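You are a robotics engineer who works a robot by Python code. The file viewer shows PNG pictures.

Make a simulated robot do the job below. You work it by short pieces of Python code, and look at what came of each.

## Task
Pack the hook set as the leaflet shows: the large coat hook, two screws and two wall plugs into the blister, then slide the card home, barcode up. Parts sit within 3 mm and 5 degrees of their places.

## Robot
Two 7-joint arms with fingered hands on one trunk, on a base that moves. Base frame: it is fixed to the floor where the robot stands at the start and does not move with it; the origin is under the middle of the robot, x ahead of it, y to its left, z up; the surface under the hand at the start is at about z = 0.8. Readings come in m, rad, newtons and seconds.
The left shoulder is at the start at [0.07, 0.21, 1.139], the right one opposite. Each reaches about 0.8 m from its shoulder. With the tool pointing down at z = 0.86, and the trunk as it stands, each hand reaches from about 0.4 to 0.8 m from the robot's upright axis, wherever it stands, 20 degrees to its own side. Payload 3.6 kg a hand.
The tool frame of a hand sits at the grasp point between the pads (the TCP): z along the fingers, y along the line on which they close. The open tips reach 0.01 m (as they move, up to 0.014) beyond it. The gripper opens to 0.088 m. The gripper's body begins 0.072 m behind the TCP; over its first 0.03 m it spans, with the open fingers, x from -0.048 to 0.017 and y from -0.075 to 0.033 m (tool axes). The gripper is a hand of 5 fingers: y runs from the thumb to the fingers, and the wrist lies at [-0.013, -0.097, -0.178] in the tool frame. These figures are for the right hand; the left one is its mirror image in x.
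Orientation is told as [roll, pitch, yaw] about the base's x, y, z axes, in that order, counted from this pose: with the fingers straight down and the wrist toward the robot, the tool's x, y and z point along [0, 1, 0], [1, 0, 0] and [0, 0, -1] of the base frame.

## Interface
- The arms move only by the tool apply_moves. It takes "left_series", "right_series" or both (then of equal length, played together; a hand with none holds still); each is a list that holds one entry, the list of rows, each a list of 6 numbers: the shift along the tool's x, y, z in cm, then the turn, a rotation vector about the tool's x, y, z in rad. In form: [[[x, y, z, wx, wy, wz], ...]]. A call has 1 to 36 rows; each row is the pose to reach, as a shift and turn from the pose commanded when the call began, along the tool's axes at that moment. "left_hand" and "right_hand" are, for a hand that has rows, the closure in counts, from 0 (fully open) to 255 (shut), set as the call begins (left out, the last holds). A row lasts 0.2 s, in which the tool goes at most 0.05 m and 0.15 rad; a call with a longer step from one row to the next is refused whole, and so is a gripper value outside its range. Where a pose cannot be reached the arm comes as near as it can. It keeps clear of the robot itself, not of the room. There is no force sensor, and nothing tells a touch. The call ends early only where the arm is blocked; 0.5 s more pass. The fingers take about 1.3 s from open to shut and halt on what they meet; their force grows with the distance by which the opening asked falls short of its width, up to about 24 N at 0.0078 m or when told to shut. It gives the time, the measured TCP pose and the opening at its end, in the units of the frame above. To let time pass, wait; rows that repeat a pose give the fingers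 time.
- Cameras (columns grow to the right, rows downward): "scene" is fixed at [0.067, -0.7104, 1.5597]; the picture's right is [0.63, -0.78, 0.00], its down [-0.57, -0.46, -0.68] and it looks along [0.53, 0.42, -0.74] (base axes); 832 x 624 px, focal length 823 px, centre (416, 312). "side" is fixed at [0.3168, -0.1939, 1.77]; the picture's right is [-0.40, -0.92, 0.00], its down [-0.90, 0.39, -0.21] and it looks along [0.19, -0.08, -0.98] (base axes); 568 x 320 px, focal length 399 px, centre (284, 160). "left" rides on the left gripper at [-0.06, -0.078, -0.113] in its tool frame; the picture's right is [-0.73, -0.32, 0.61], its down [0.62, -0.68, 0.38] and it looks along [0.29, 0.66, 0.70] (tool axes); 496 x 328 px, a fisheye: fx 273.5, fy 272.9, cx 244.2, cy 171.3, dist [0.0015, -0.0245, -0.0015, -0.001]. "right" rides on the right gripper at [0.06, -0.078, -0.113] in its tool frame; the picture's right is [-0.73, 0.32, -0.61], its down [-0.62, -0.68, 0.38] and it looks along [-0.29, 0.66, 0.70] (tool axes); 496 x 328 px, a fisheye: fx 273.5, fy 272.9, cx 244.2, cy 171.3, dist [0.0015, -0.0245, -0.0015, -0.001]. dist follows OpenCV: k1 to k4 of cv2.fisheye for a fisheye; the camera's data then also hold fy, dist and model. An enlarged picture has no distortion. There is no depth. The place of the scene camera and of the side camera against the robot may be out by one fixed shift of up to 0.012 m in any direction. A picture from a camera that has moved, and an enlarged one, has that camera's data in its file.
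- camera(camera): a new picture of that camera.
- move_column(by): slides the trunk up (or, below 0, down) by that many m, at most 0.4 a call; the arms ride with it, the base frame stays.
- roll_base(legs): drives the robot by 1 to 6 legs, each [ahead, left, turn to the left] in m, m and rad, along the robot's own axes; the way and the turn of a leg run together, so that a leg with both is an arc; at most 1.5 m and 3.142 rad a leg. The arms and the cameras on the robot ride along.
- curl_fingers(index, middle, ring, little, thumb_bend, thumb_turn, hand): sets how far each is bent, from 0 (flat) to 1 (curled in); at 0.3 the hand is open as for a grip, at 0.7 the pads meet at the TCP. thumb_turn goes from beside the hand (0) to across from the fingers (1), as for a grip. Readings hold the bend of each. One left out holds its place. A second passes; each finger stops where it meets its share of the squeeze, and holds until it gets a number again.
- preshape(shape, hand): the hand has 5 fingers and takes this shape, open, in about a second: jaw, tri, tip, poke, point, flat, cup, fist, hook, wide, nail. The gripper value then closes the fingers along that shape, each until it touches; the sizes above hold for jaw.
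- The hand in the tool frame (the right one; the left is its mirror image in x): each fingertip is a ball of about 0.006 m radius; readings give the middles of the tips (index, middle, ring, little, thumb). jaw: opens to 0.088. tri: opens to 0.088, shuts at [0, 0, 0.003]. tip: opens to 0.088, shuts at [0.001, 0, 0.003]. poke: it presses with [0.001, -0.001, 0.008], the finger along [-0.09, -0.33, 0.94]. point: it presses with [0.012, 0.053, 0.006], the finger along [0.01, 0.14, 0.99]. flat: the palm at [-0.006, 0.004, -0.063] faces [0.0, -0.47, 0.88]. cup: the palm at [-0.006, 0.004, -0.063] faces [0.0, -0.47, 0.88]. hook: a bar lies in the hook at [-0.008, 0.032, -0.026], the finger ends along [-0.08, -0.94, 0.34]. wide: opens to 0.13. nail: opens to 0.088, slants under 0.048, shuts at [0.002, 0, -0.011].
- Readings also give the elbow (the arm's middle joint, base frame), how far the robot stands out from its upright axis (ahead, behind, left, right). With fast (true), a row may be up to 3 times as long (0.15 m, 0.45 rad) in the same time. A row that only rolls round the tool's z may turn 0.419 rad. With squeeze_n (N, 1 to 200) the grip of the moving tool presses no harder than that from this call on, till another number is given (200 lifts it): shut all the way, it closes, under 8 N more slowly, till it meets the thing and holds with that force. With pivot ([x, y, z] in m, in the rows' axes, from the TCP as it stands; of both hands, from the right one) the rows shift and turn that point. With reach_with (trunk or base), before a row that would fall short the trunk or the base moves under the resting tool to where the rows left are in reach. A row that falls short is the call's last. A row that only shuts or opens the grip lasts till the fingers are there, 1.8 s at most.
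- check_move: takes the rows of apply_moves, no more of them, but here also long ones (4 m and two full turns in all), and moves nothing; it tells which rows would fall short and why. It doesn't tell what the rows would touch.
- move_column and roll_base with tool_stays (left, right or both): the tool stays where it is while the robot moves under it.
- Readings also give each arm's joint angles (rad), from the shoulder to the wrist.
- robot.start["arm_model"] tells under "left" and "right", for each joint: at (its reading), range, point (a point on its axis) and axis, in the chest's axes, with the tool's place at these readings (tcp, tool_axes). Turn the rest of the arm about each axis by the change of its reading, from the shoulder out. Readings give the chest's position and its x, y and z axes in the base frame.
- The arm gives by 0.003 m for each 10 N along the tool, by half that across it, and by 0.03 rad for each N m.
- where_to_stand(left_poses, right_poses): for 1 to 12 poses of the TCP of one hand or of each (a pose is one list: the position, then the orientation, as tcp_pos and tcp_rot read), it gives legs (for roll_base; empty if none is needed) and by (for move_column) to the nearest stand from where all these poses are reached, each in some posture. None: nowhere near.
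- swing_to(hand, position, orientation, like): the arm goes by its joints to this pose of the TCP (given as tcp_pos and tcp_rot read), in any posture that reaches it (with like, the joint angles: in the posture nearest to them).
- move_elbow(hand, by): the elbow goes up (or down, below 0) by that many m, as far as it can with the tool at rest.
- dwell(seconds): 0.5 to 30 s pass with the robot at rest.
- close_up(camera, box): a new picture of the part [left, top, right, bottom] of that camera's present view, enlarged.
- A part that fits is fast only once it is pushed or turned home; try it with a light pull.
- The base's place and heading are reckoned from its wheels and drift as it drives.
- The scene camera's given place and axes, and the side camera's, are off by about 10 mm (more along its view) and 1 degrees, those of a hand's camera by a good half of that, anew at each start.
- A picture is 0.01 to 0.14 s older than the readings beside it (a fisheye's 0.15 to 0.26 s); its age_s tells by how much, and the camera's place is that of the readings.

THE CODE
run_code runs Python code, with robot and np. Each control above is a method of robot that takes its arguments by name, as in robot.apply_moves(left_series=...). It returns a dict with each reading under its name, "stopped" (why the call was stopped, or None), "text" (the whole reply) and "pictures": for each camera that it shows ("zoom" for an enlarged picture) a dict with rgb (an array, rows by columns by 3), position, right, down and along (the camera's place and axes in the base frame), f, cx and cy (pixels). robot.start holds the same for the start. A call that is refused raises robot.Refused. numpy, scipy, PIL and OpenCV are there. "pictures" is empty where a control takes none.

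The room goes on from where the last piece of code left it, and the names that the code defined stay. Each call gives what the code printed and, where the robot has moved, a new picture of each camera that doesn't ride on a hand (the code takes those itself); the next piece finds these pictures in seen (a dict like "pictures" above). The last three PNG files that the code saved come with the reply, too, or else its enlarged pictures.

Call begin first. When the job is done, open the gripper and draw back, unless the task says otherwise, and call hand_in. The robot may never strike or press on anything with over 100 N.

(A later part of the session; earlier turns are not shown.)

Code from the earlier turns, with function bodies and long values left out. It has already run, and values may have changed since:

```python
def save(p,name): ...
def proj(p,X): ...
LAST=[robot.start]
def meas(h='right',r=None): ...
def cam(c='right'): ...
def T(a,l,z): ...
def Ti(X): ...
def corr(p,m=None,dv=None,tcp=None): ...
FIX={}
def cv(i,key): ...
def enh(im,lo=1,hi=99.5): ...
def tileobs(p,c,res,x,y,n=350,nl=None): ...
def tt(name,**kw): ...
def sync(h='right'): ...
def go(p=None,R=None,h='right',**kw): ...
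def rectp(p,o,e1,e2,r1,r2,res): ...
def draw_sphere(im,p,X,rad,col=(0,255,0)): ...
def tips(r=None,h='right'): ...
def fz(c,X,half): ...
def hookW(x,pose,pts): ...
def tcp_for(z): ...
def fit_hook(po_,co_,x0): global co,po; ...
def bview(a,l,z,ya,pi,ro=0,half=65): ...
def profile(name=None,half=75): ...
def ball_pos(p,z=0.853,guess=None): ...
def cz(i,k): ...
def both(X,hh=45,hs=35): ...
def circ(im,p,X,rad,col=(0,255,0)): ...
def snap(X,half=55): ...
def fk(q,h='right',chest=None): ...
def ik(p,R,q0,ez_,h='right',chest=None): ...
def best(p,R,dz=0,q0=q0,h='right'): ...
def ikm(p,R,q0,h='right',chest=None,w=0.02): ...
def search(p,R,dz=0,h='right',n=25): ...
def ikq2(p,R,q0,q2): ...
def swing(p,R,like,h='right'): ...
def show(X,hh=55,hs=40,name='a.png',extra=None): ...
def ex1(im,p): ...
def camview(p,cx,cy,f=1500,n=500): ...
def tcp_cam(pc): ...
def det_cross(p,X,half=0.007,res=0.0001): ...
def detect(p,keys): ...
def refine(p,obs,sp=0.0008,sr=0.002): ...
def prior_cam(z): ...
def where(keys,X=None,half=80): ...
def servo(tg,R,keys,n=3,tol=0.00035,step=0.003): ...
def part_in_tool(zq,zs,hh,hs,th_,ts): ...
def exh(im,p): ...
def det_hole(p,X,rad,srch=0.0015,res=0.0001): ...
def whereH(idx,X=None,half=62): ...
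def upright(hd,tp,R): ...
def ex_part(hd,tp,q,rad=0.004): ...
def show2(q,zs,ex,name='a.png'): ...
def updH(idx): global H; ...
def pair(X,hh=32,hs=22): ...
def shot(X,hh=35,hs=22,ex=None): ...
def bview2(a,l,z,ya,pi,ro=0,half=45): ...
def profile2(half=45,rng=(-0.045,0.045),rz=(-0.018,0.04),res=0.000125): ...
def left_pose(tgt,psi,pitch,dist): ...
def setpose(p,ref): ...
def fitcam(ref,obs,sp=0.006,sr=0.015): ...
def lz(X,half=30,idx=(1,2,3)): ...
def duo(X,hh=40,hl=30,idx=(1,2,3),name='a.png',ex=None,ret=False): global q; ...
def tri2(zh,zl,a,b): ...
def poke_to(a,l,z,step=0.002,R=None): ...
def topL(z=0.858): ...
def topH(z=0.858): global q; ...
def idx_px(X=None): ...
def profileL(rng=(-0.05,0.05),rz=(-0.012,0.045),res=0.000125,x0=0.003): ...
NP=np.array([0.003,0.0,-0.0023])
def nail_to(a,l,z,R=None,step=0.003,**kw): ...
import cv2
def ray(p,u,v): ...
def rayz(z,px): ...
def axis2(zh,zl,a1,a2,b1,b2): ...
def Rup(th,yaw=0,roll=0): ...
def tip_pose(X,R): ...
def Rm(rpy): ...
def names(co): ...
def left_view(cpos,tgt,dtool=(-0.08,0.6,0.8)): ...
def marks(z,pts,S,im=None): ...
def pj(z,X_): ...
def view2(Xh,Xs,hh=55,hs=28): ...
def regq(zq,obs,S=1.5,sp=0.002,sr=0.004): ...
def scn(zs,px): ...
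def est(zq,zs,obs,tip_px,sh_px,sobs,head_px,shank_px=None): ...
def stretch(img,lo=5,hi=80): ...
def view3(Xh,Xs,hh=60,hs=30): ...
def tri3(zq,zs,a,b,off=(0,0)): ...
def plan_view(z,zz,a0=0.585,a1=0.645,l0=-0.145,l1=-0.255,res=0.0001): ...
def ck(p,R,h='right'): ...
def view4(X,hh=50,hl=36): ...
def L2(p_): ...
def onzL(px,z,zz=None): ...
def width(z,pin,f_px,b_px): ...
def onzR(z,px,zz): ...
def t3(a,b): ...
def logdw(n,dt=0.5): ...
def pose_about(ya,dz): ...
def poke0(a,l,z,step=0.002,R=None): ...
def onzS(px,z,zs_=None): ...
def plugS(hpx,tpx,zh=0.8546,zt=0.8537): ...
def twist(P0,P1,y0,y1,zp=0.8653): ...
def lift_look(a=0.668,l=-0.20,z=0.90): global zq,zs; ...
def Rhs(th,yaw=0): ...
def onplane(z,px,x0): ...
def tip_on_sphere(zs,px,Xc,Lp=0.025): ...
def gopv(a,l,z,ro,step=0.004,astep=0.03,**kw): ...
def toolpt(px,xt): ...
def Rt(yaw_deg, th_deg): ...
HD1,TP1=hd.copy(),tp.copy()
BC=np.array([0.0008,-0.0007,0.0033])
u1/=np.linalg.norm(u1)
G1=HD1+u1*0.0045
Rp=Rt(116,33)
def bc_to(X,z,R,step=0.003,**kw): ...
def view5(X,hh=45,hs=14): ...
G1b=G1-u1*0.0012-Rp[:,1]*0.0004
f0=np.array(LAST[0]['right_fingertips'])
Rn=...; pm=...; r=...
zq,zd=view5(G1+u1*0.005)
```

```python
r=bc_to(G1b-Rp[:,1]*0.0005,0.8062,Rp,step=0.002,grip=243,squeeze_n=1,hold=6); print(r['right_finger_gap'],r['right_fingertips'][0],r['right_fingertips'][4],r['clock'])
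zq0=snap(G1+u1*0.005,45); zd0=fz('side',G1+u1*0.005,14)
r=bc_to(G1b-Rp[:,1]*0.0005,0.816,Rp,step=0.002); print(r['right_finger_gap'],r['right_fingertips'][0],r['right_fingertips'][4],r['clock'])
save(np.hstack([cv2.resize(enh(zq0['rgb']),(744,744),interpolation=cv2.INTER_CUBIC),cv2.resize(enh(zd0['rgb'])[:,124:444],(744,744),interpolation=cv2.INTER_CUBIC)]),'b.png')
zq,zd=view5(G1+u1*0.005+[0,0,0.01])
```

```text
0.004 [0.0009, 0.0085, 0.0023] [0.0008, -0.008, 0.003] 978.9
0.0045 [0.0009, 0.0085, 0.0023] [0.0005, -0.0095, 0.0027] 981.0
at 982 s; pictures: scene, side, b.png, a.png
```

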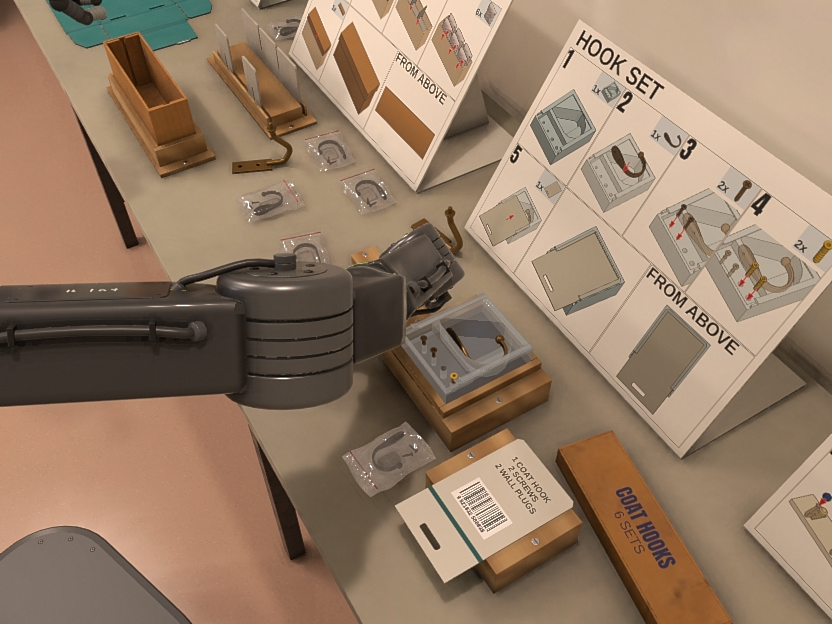

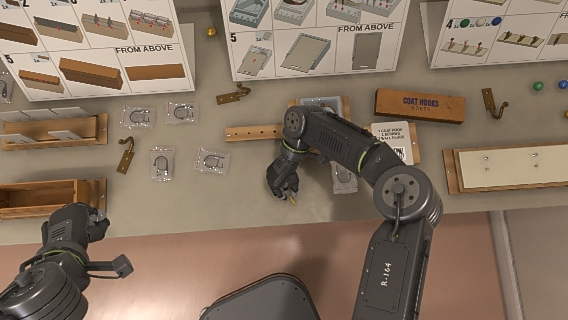

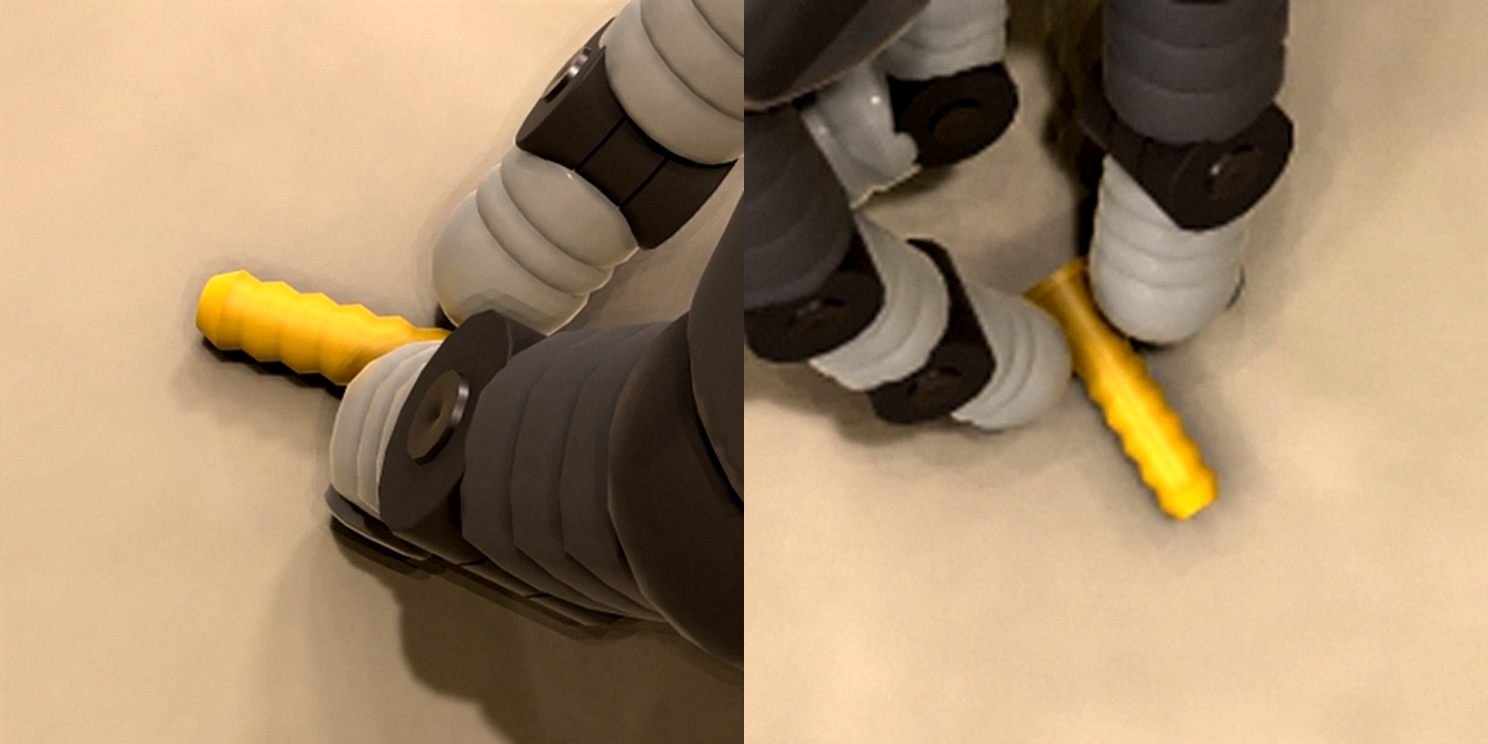

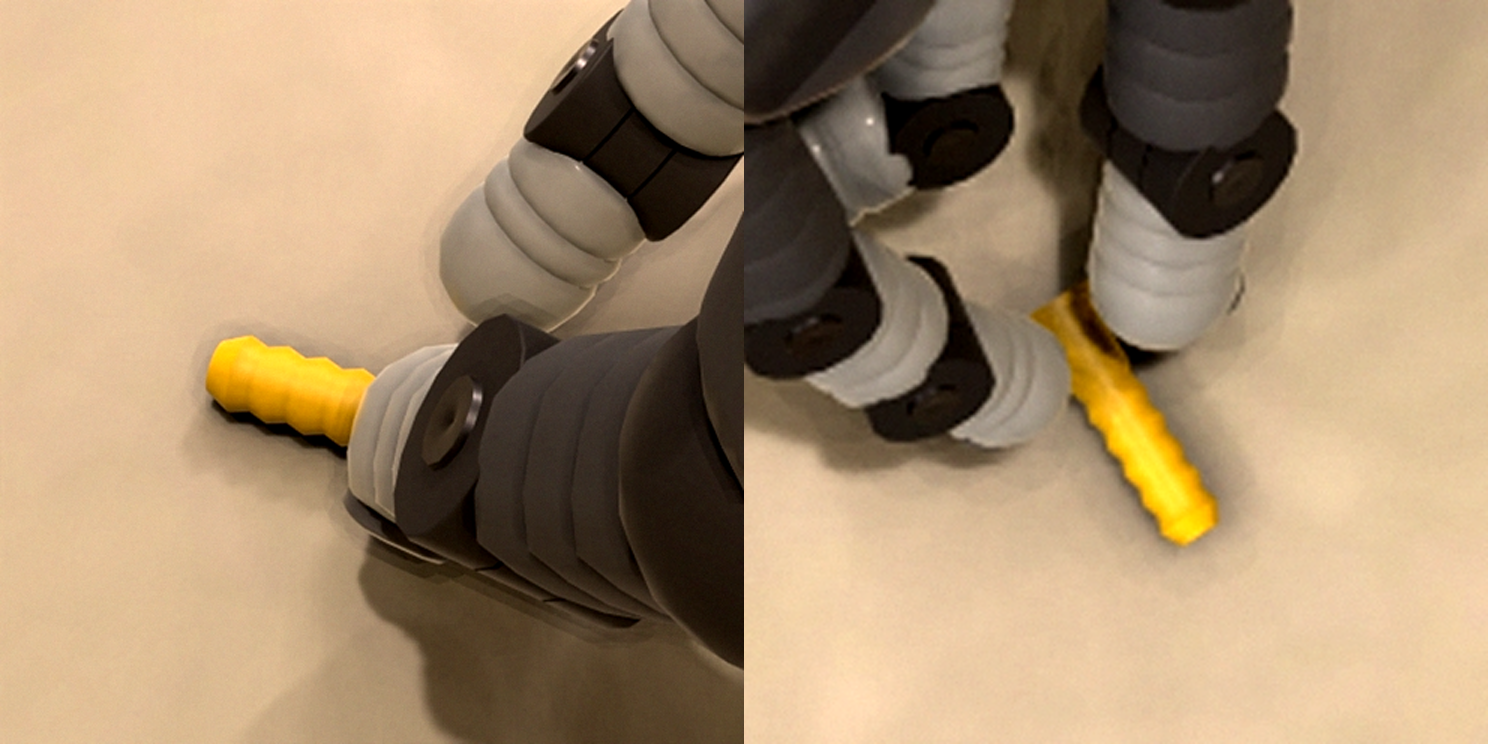

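```python
G1c=G1b-Rp[:,1]*0.0005-u1*0.0015
r=bc_to(G1c,0.816,Rp,grip=215,hold=3)
r=bc_to(G1c,0.8058,Rp,step=0.002); print(r['right_finger_gap'],r['right_fingertips'][0],r['right_fingertips'][4],r['clock'])
r=bc_to(G1c,0.8058,Rp,step=0.002,grip=250,squeeze_n=1,hold=6); print(r['right_finger_gap'],r['right_fingertips'][0],r['right_fingertips'][4],r['clock'])
zq0=snap(G1+u1*0.005,45); zd0=fz('side',G1+u1*0.005,14)
r=bc_to(G1c,0.816,Rp,step=0.002); print(r['right_finger_gap'],r['right_fingertips'][0],r['right_fingertips'][4],r['clock'])
save(np.hstack([cv2.resize(enh(zq0['rgb']),(744,744),interpolation=cv2.INTER_CUBIC),cv2.resize(enh(zd0['rgb'])[:,124:444],(744,744),interpolation=cv2.INTER_CUBIC)]),'b.png')
zq,zd=view5(G1+u1*0.005+[0,0,0.01])
```

```text
0.0143 [-0.0003, 0.0116, 0.0033] [0.0016, -0.0139, 0.0032] 984.0
0.0072 [0.0007, 0.009, 0.003] [0.0009, -0.0102, 0.0023] 985.6
0.006 [0.001, 0.0064, 0.0029] [0.0002, -0.0089, 0.0023] 987.8
at 988 s; pictures: scene, side, b.png, a.png
```

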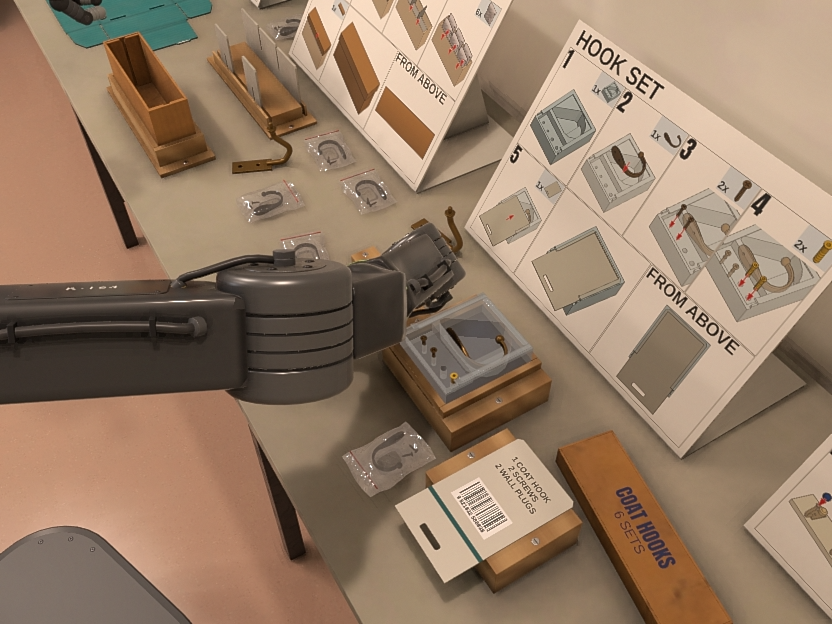

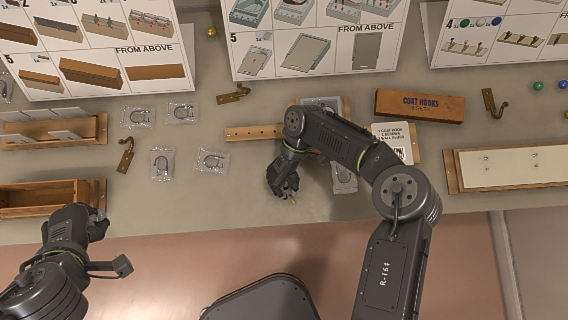

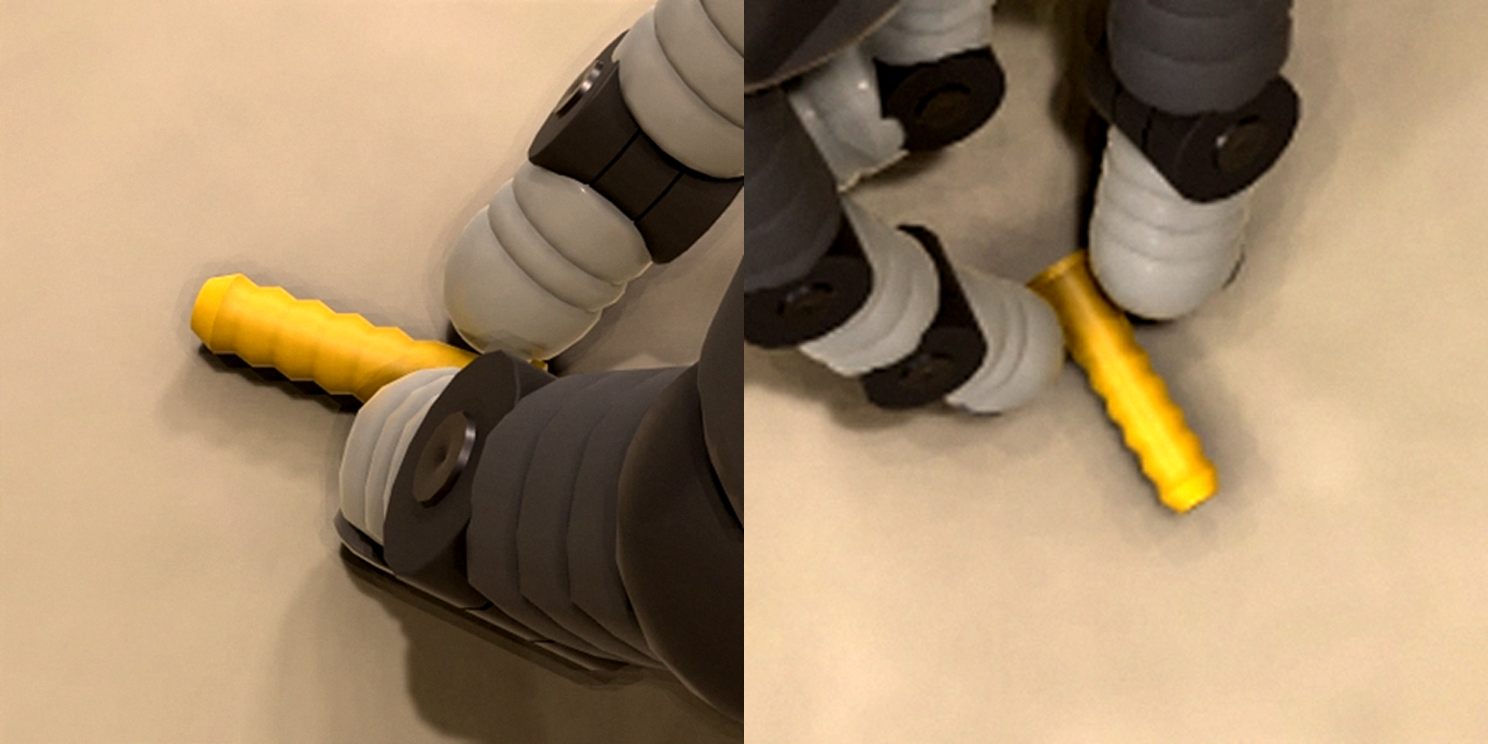

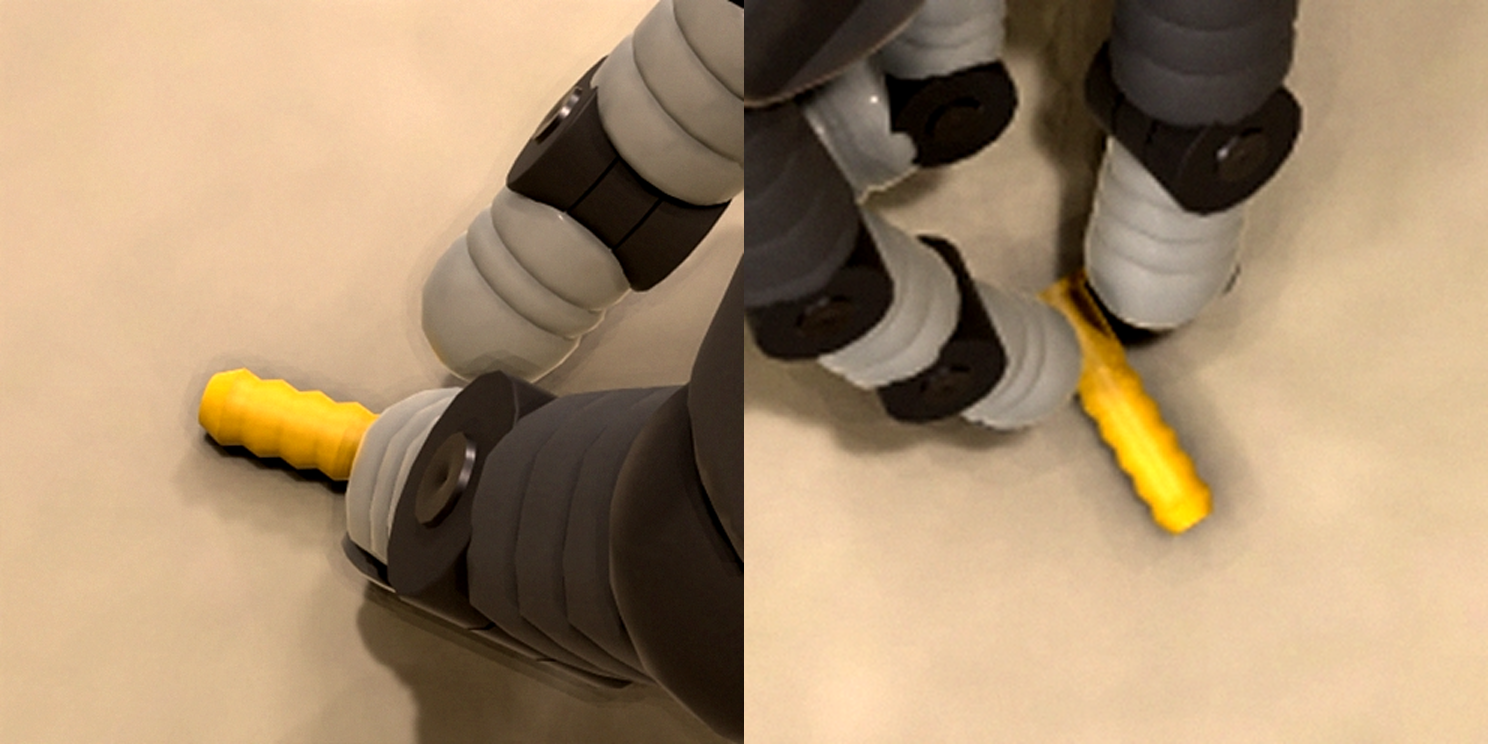

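```python
PL1=T(0.6424,-0.0545,0.8112)
for ya in [0,-0.2,-0.42,-0.7]:
    R1=Rup(np.radians(57),ya); p1=PL1+[0,0,0.025]-R1@BC
    q_,e_,m_,el=ikm(p1,R1,np.array(LAST[0]['right_joint angles']))
    cz_=p1+R1@np.array([0.06,-0.078,-0.113]); wz=p1+R1@np.array([-0.013,-0.097,-0.178])
    print(ya,ck(p1+[0,0,0.02],R1)[:120],q_.round(2),round(e_,4),'cam',Ti(cz_).round(3),'wrist',Ti(wz).round(3))
print(Ti(Rup(np.radians(57),0)@np.array([np.cos(np.radians(33)),0,np.sin(np.radians(33))])))
```

```text
0 ok [ 1.48  1.03 -2.19  1.78  2.55  0.44 -2.16] 0.0001 cam [ 0.513 -0.132  0.85 ] wrist [ 0.498 -0.151  0.947]
-0.2 ok [ 1.54  0.94 -2.28  1.83  2.79  0.71 -2.21] 0.0003 cam [ 0.5   -0.104  0.85 ] wrist [ 0.482 -0.12   0.947]
-0.42 ok [ 1.15  0.95 -1.75  1.85 -0.14 -0.93  0.58] 0.0 cam [ 0.492 -0.072  0.85 ] wrist [ 0.471 -0.083  0.947]
-0.7 ok [ 1.4   0.76 -2.07  1.79  0.05 -1.25  0.85] 0.0001 cam [ 0.493 -0.03   0.85 ] wrist [ 0.47  -0.035  0.947]
[-0. -0. -1.]
at 988 s; pictures: scene, side
```

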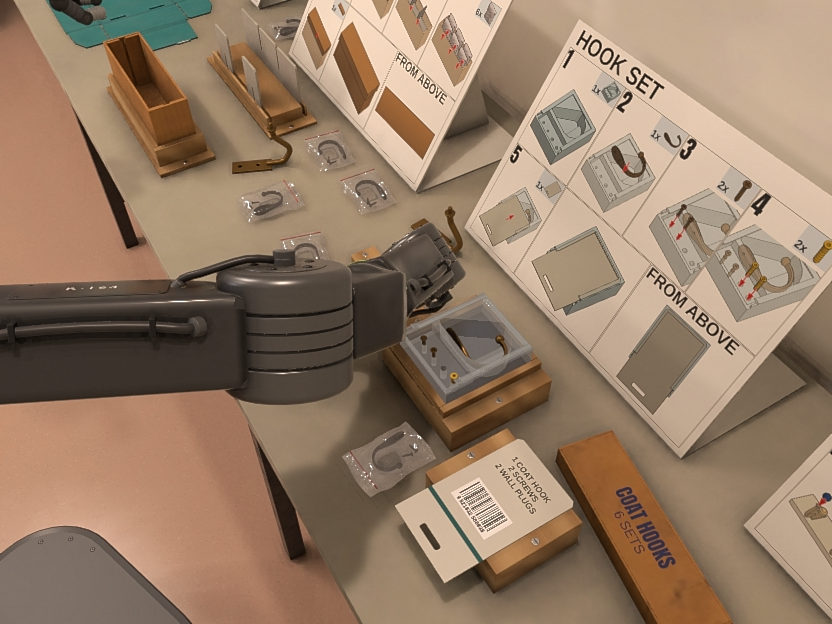

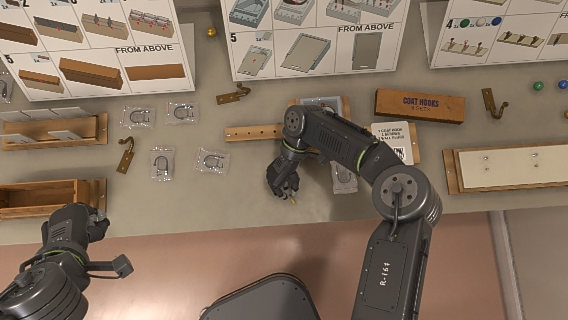

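```python
def ymask(rgb):
    hsv=cv2.cvtColor(rgb,cv2.COLOR_RGB2HSV); return (hsv[...,0]>14)&(hsv[...,0]<32)&(hsv[...,1]>170)&(hsv[...,2]>70)
G1d=G1b-Rp[:,1]*0.0005+u1*0.0003
r=bc_to(G1d,0.816,Rp,grip=215,hold=3)
r=bc_to(G1d,0.8062,Rp,step=0.002); print(r['right_finger_gap'],r['clock'])
r=bc_to(G1d,0.8062,Rp,step=0.002,grip=255,squeeze_n=1,hold=6); print(r['right_finger_gap'],r['right_fingertips'][0],r['right_fingertips'][4],r['clock'])
ims=[]
box=None
def fixed_zoom():
    global box
    if box is None:
        P_=corr(cam()); pm,Rn=meas('right'); u_,v_=proj(P_,pm+Rn@(BC+[0.006,0,0.006]))[0]; box=[int(u_-36),int(v_-36),int(u_+36),int(v_+36)]
    return robot.close_up(camera='right',box=box)['pictures']['zoom']
ims.append(enh(fixed_zoom()['rgb']))
r=bc_to(G1d,0.813,Rp,step=0.002); print(r['right_finger_gap'],r['right_fingertips'][0],r['right_fingertips'][4],r['clock'])
for i_ in range(3):
    r=robot.dwell(seconds=0.5 if i_==0 else 3); LAST[0]=r; z_=fixed_zoom(); m_=ymask(z_['rgb']); ims.append(enh(z_['rgb'])); print(r['clock'],r['right_finger_gap'],m_.sum(),np.argwhere(m_).mean(0))
save(np.hstack(ims),'a.png')
```

```text
0.0136 990.6
0.0004 [0.0018, 0.007, 0.0042] [0.0007, -0.0067, 0.003] 992.5
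0.0005 [0.0011, 0.0065, 0.0035] [0.001, -0.0046, 0.0025] 993.9
994.4 0.0005 6090 [295.3888 198.8938]
997.4 0.0005 6278 [295.8082 199.4387]
1000.4 0.0005 6303 [295.6405 199.4049]
at 1000 s; pictures: scene, side, a.png
```

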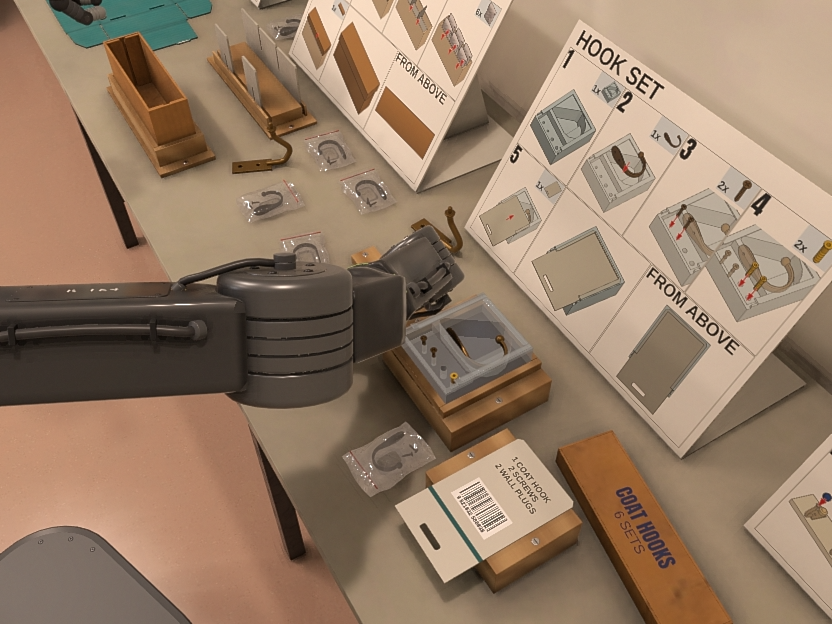

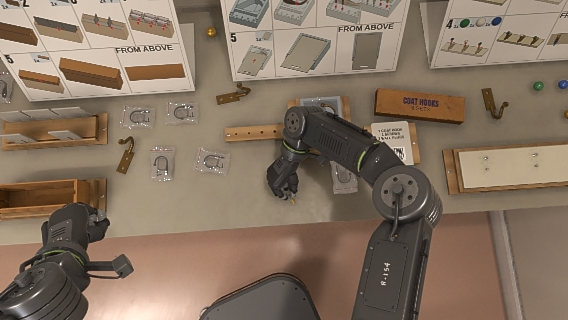

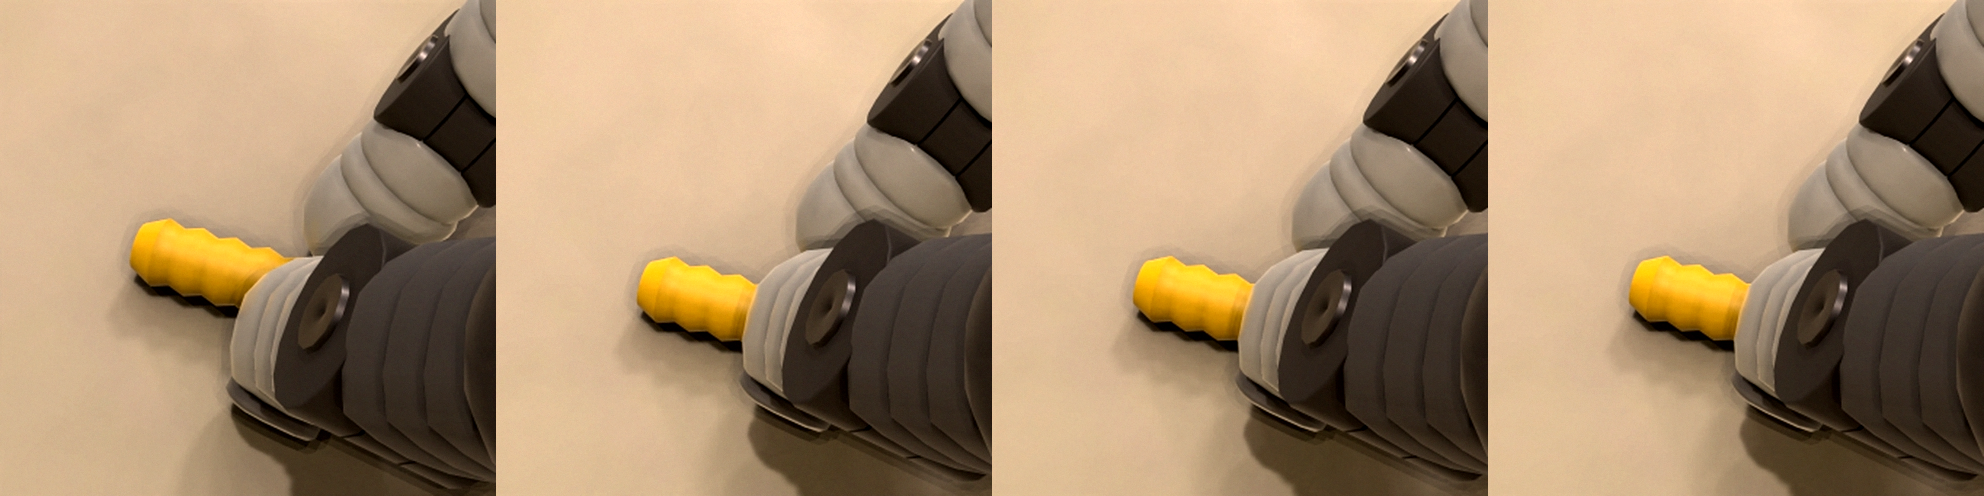

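```python
r=bc_to(G1d,0.835,Rp,step=0.008)
LAST[0]=robot.preshape(shape='nail',hand='right')
Rn17=Rt(116,17)
def np_to(X,z,R,step=0.003,**kw): return go(np.array([X[0],X[1],z])-R@NP,R,step=step,quiet=True,**kw)
G1e=G1b-Rp[:,1]*0.0000+u1*0.002
r=np_to(G1e,0.83,Rn17,step=0.01,grip=205,hold=2)
r=np_to(G1e,0.806,Rn17,step=0.006); print(r['right_finger_gap'],r['right_fingertips'])
zq,zd=view5(G1+u1*0.005)
```

```text
0.0182 [[0.0022, 0.0152, -0.0095], [-0.0074, -0.0032, -0.0399], [-0.0212, -0.0066, -0.046], [-0.0309, -0.0069, -0.0515], [0.0012, -0.015, -0.011]]
at 1006 s; pictures: scene, side, a.png
```

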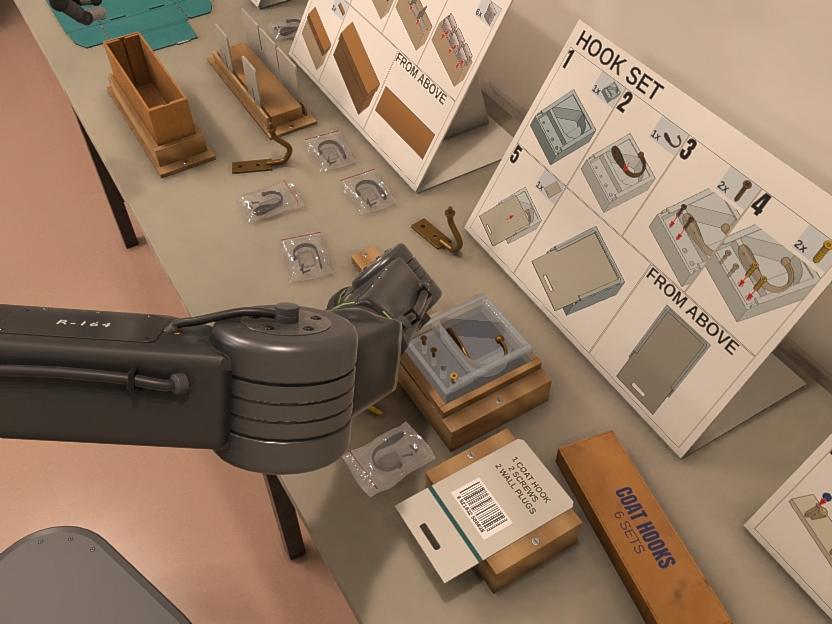

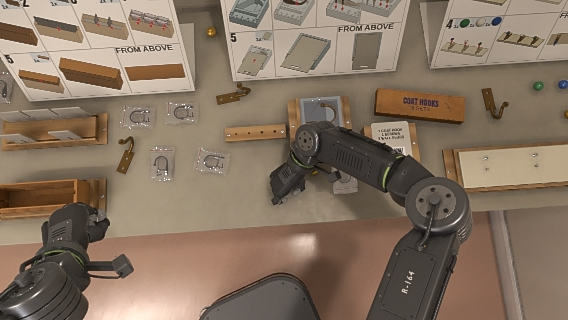

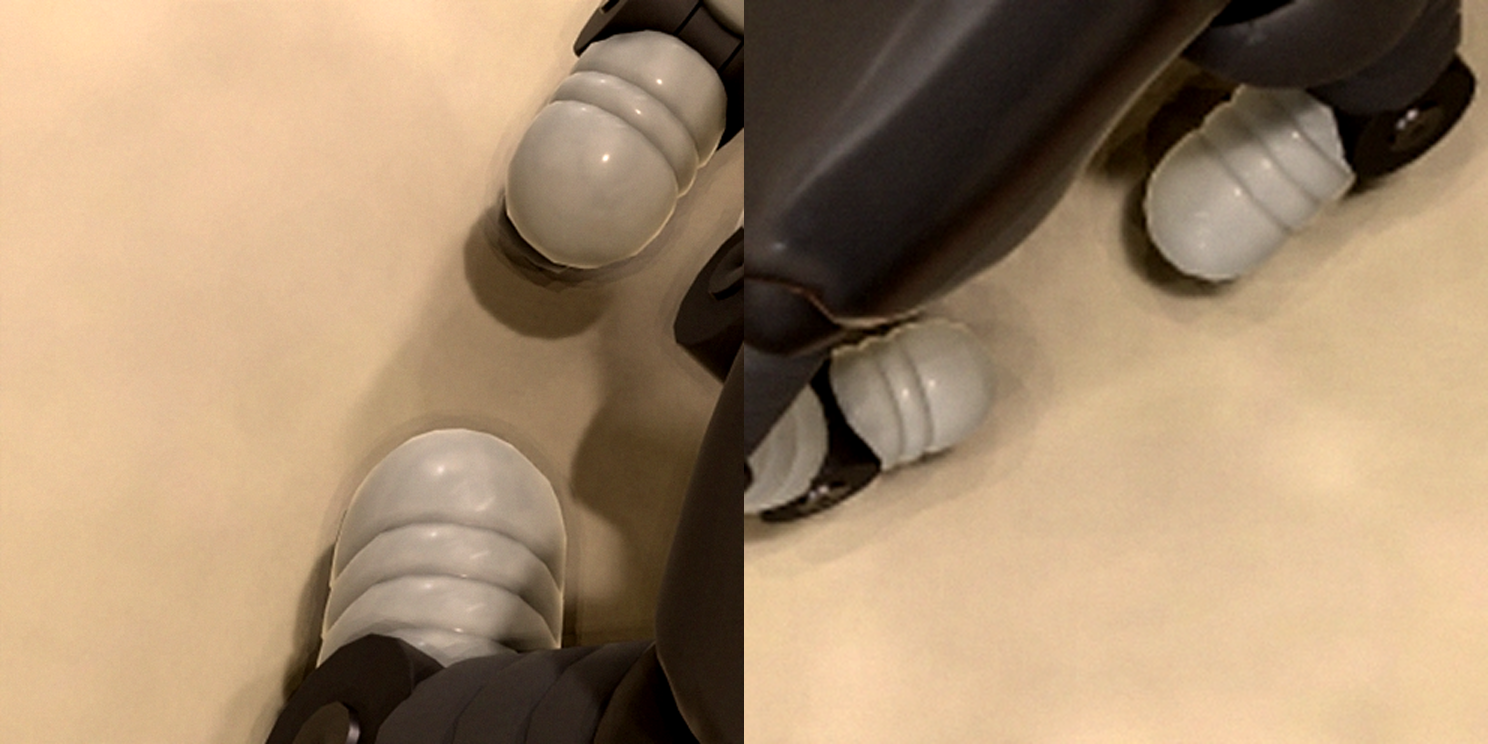

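```python
r=np_to(G1e,0.85,Rn17,step=0.015)
r=go(T(0.50,-0.10,0.90),Rt(60,0),quiet=True)
r=go(T(0.53,-0.06,0.90),Rt(-30,0),quiet=True); print(r['right_joint angles'])
S_=corr(cam('scene'),FIX['scene']); o_,d_=ray(S_,375,411); Xg=o_+d_*(0.802-o_[2])/d_[2]; print(Ti(Xg))
zq,zs=view2(Xg,Xg,50,36)
```

```text
[1.962, 0.719, -2.328, 2.114, 1.045, -1.415, 2.347]
[ 0.5361 -0.186   0.802 ]
at 1013 s; pictures: scene, side, a.png
```

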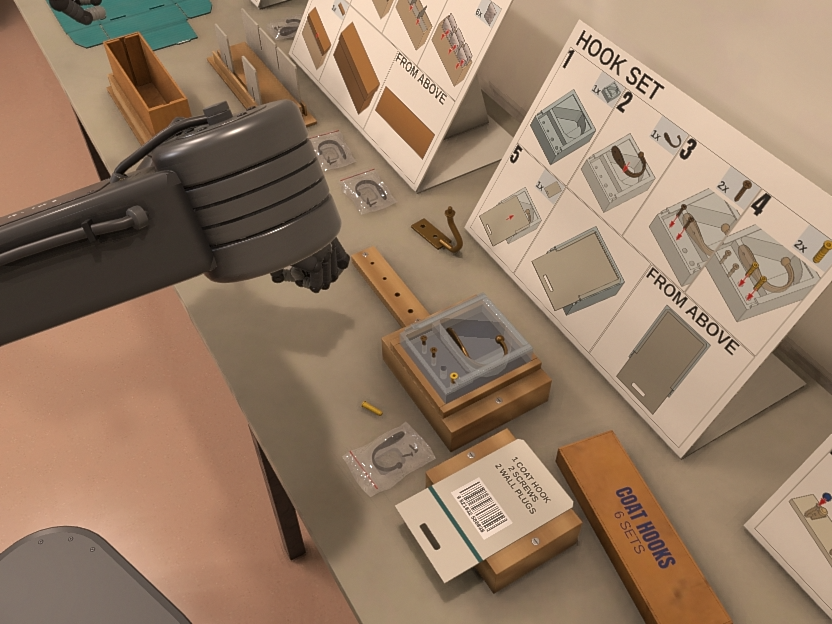

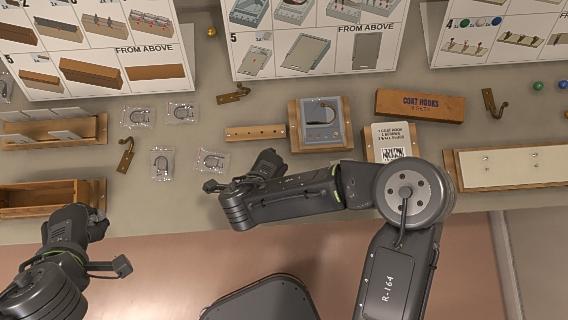

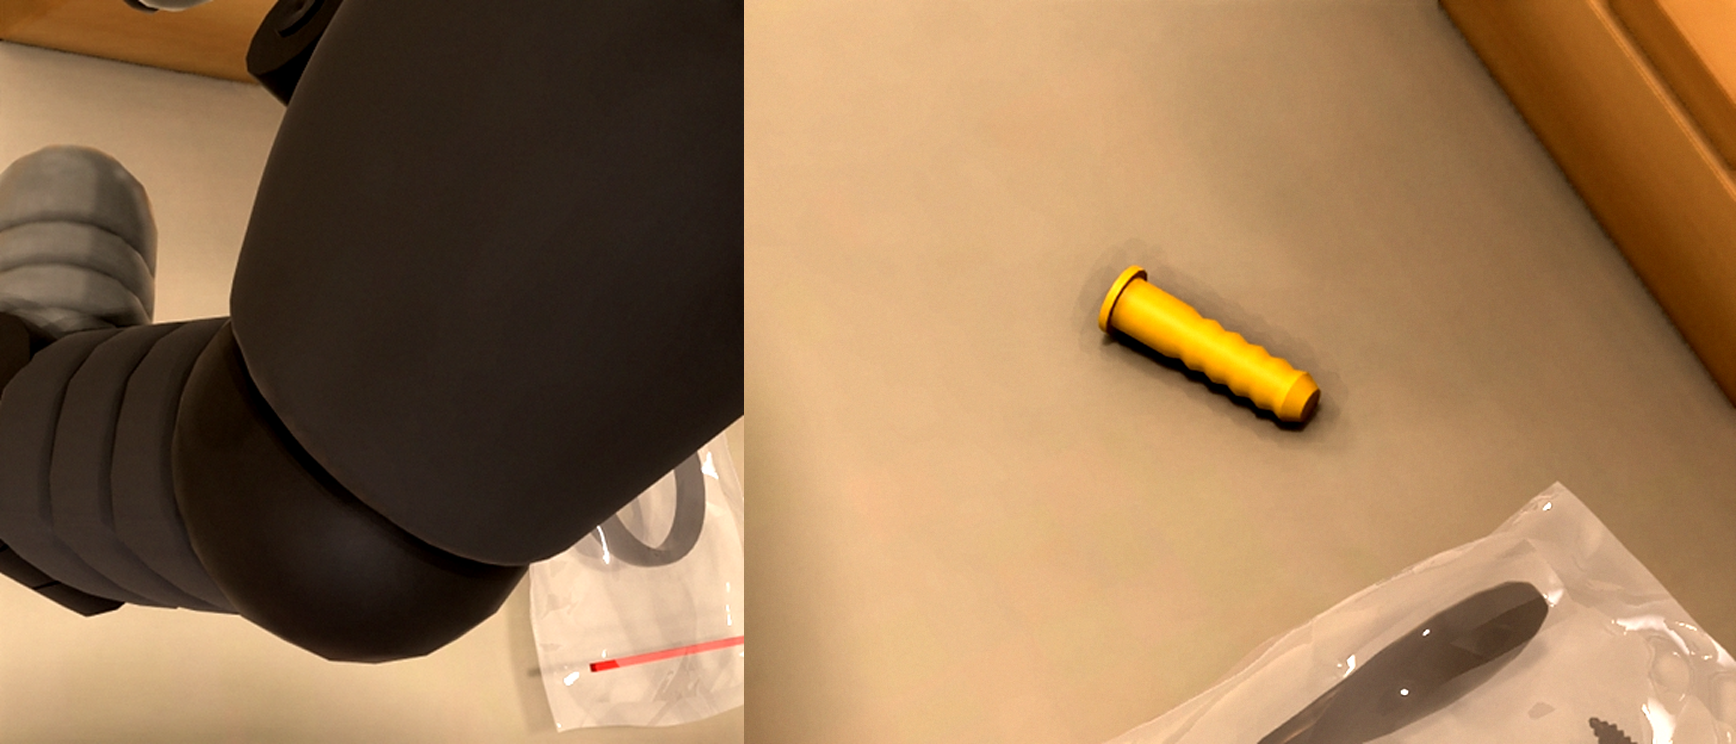

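```python
hd,tp=plugS((1120,298),(1311,406),0.8025,0.8015)
print('nest front',Ti(onzS((1442,10),0.7985)),Ti(onzS((1736,425),0.7985)),'bag corner',Ti(onzS((1558,483),0.80)),Ti(onzS((1130,740),0.80)))
u1=tp-hd; u1[2]=0; u1/=np.linalg.norm(u1); az=np.degrees(np.arctan2(*Ti(u1)[[1,0]]))
Rk=Rt(az+90,0); G=hd+u1*0.009
for nm,pt in [('idx knuckle',[0.003,0.04,-0.02]),('idx base',[0.01,0.04,-0.05]),('mid PIP',[-0.015,0.027,-0.02]),('ring',[-0.03,0.025,-0.02]),('little PIP',[-0.044,0.02,-0.025]),('bbox',[-0.048,0.033,-0.05])]:
    print(nm,Ti(np.array([G[0],G[1],0.7985])+Rk@(np.array(pt)-NP)).round(4))
```

```text
head [ 529.5078 -171.0711  802.5   ] tip [ 540.6117 -193.575   801.5   ] len 25.1 az -63.7
nest front [ 0.5806 -0.1529  0.7985] [ 0.5796 -0.2178  0.7985] bag corner [ 0.5588 -0.2151  0.8   ] [ 0.504  -0.2193  0.8   ]
idx knuckle [ 0.5694 -0.1614  0.8162]
idx base [ 0.5663 -0.1552  0.8462]
mid PIP [ 0.5657 -0.1833  0.8162]
ring [ 0.5705 -0.1977  0.8162]
little PIP [ 0.5722 -0.2124  0.8212]
bbox [ 0.5857 -0.2103  0.8462]
at 1013 s; pictures: none, as the robot has not moved
```

```python
HD1,TP1=hd.copy(),tp.copy()
r=np_to(G,0.88,Rk,step=0.03)
r=np_to(G,0.825,Rk,step=0.01); print(r['right_finger_gap'],r['right_joint angles'])
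zq,zs=view2(G,G+[0,0,0.015],55,50)
zd=fz('side',G,30); save(cv2.resize(enh(zd['rgb']),(1136,640),interpolation=cv2.INTER_CUBIC),'b.png')
```

```text
0.0182 [1.77, 1.445, -2.332, 2.072, 0.681, -0.599, 1.011]
at 1019 s; pictures: scene, side, a.png, b.png
```

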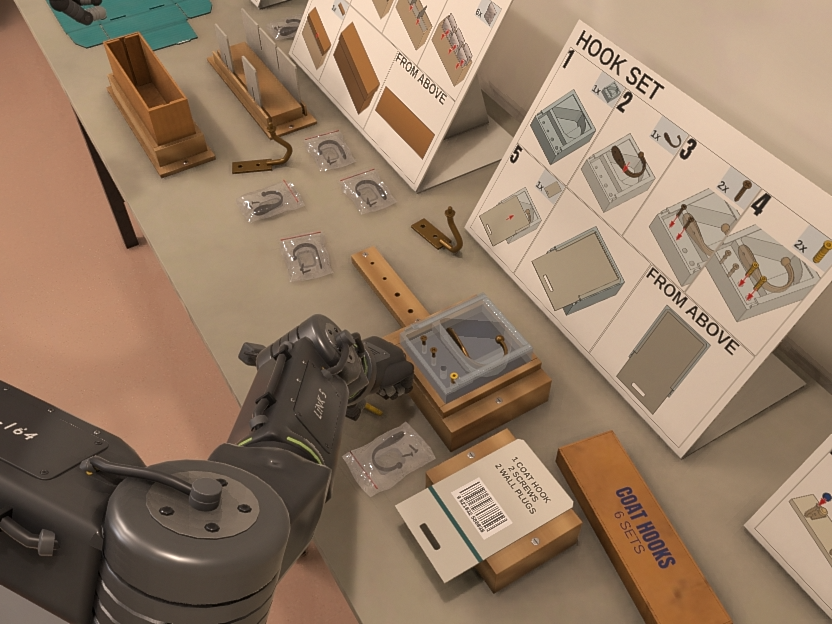

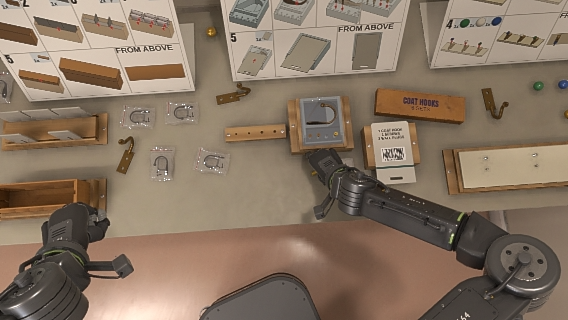

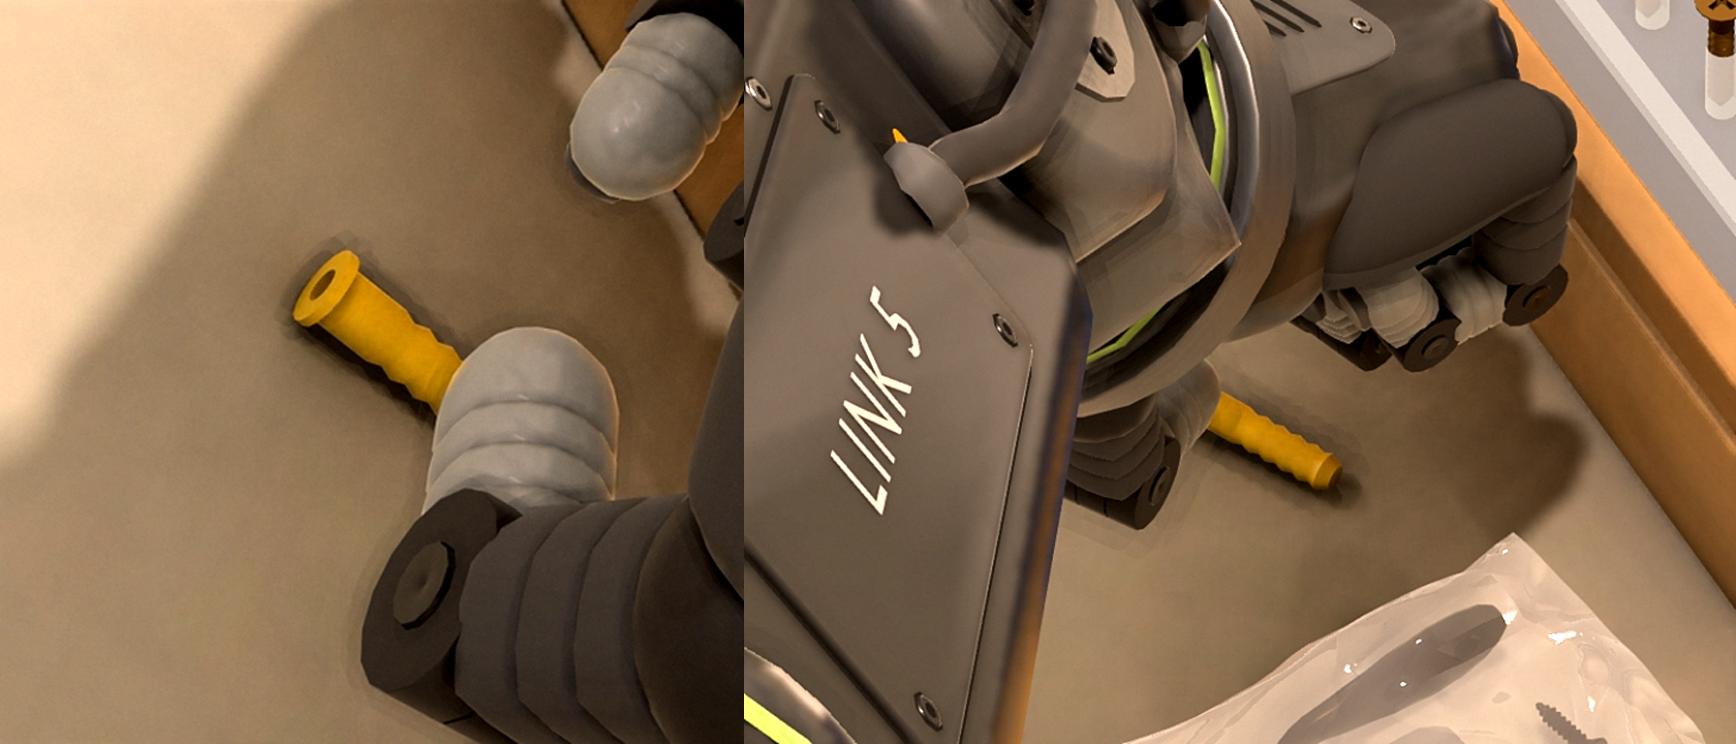

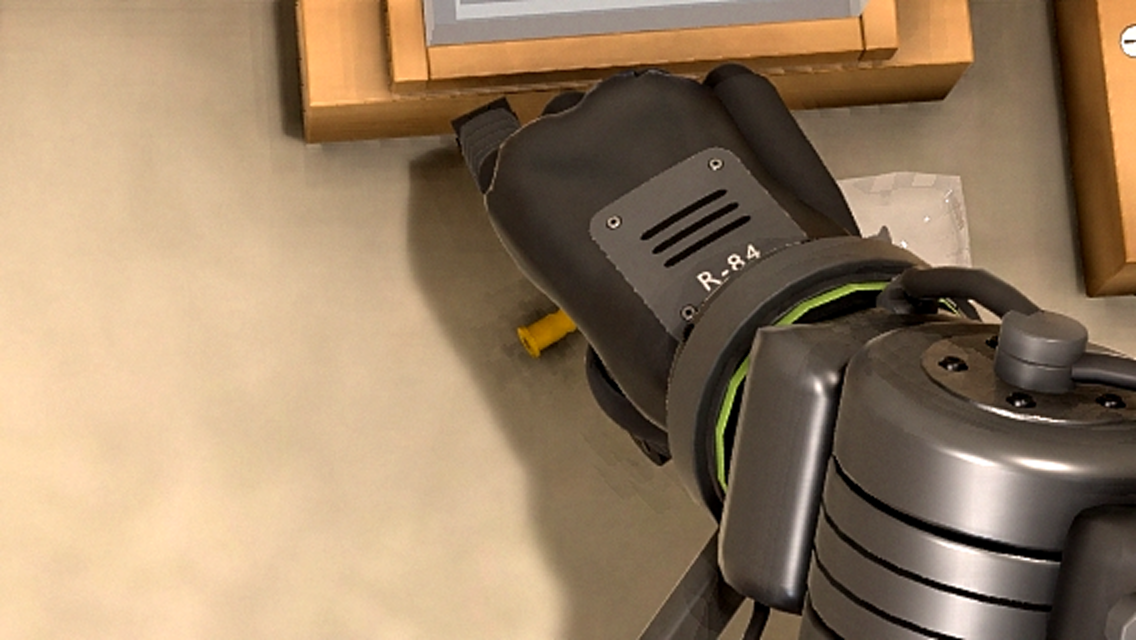

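```python
Gs=G-Rk[:,1]*0.0012
for z in [0.812,0.803,0.7995,0.798,0.797]:
    r=np_to(Gs,z,Rk,step=0.005); pm,Rn=meas('right'); print(z,Ti(pm+Rn@NP),r['right_fingertips'][0],r['right_fingertips'][4],r['right_finger_gap'])
zq0=snap(G,45)
r=np_to(Gs,0.7975,Rk,grip=255,squeeze_n=1,hold=6); print(r['right_fingertips'][0],r['right_fingertips'][4],r['right_finger_gap'],r['clock'])
zq,zs=view2(G,G,45,22); pm,Rn=meas('right')
save(cv2.resize(enh(zq0['rgb']),(744,744),interpolation=cv2.INTER_CUBIC),'b.png')
```

```text
0.812 [ 0.5311 -0.1804  0.8126] [0.0022, 0.0152, -0.0095] [0.0012, -0.015, -0.011] 0.0182
0.803 [ 0.5305 -0.1791  0.8029] [0.0022, 0.0152, -0.0095] [0.0012, -0.015, -0.011] 0.0182
0.7995 [ 0.531  -0.1806  0.7998] [0.0022, 0.0152, -0.0095] [0.0012, -0.015, -0.011] 0.0182
0.798 [ 0.5315 -0.1805  0.7996] [0.0022, 0.0152, -0.0095] [0.0012, -0.015, -0.011] 0.0182
0.797 [ 0.5316 -0.1807  0.7977] [0.0015, 0.0149, -0.0104] [0.0012, -0.015, -0.011] 0.0185
[0.003, 0.0047, -0.0101] [0.0015, -0.0097, -0.0112] 0.0019 1025.3
at 1026 s; pictures: scene, side, a.png, b.png
```

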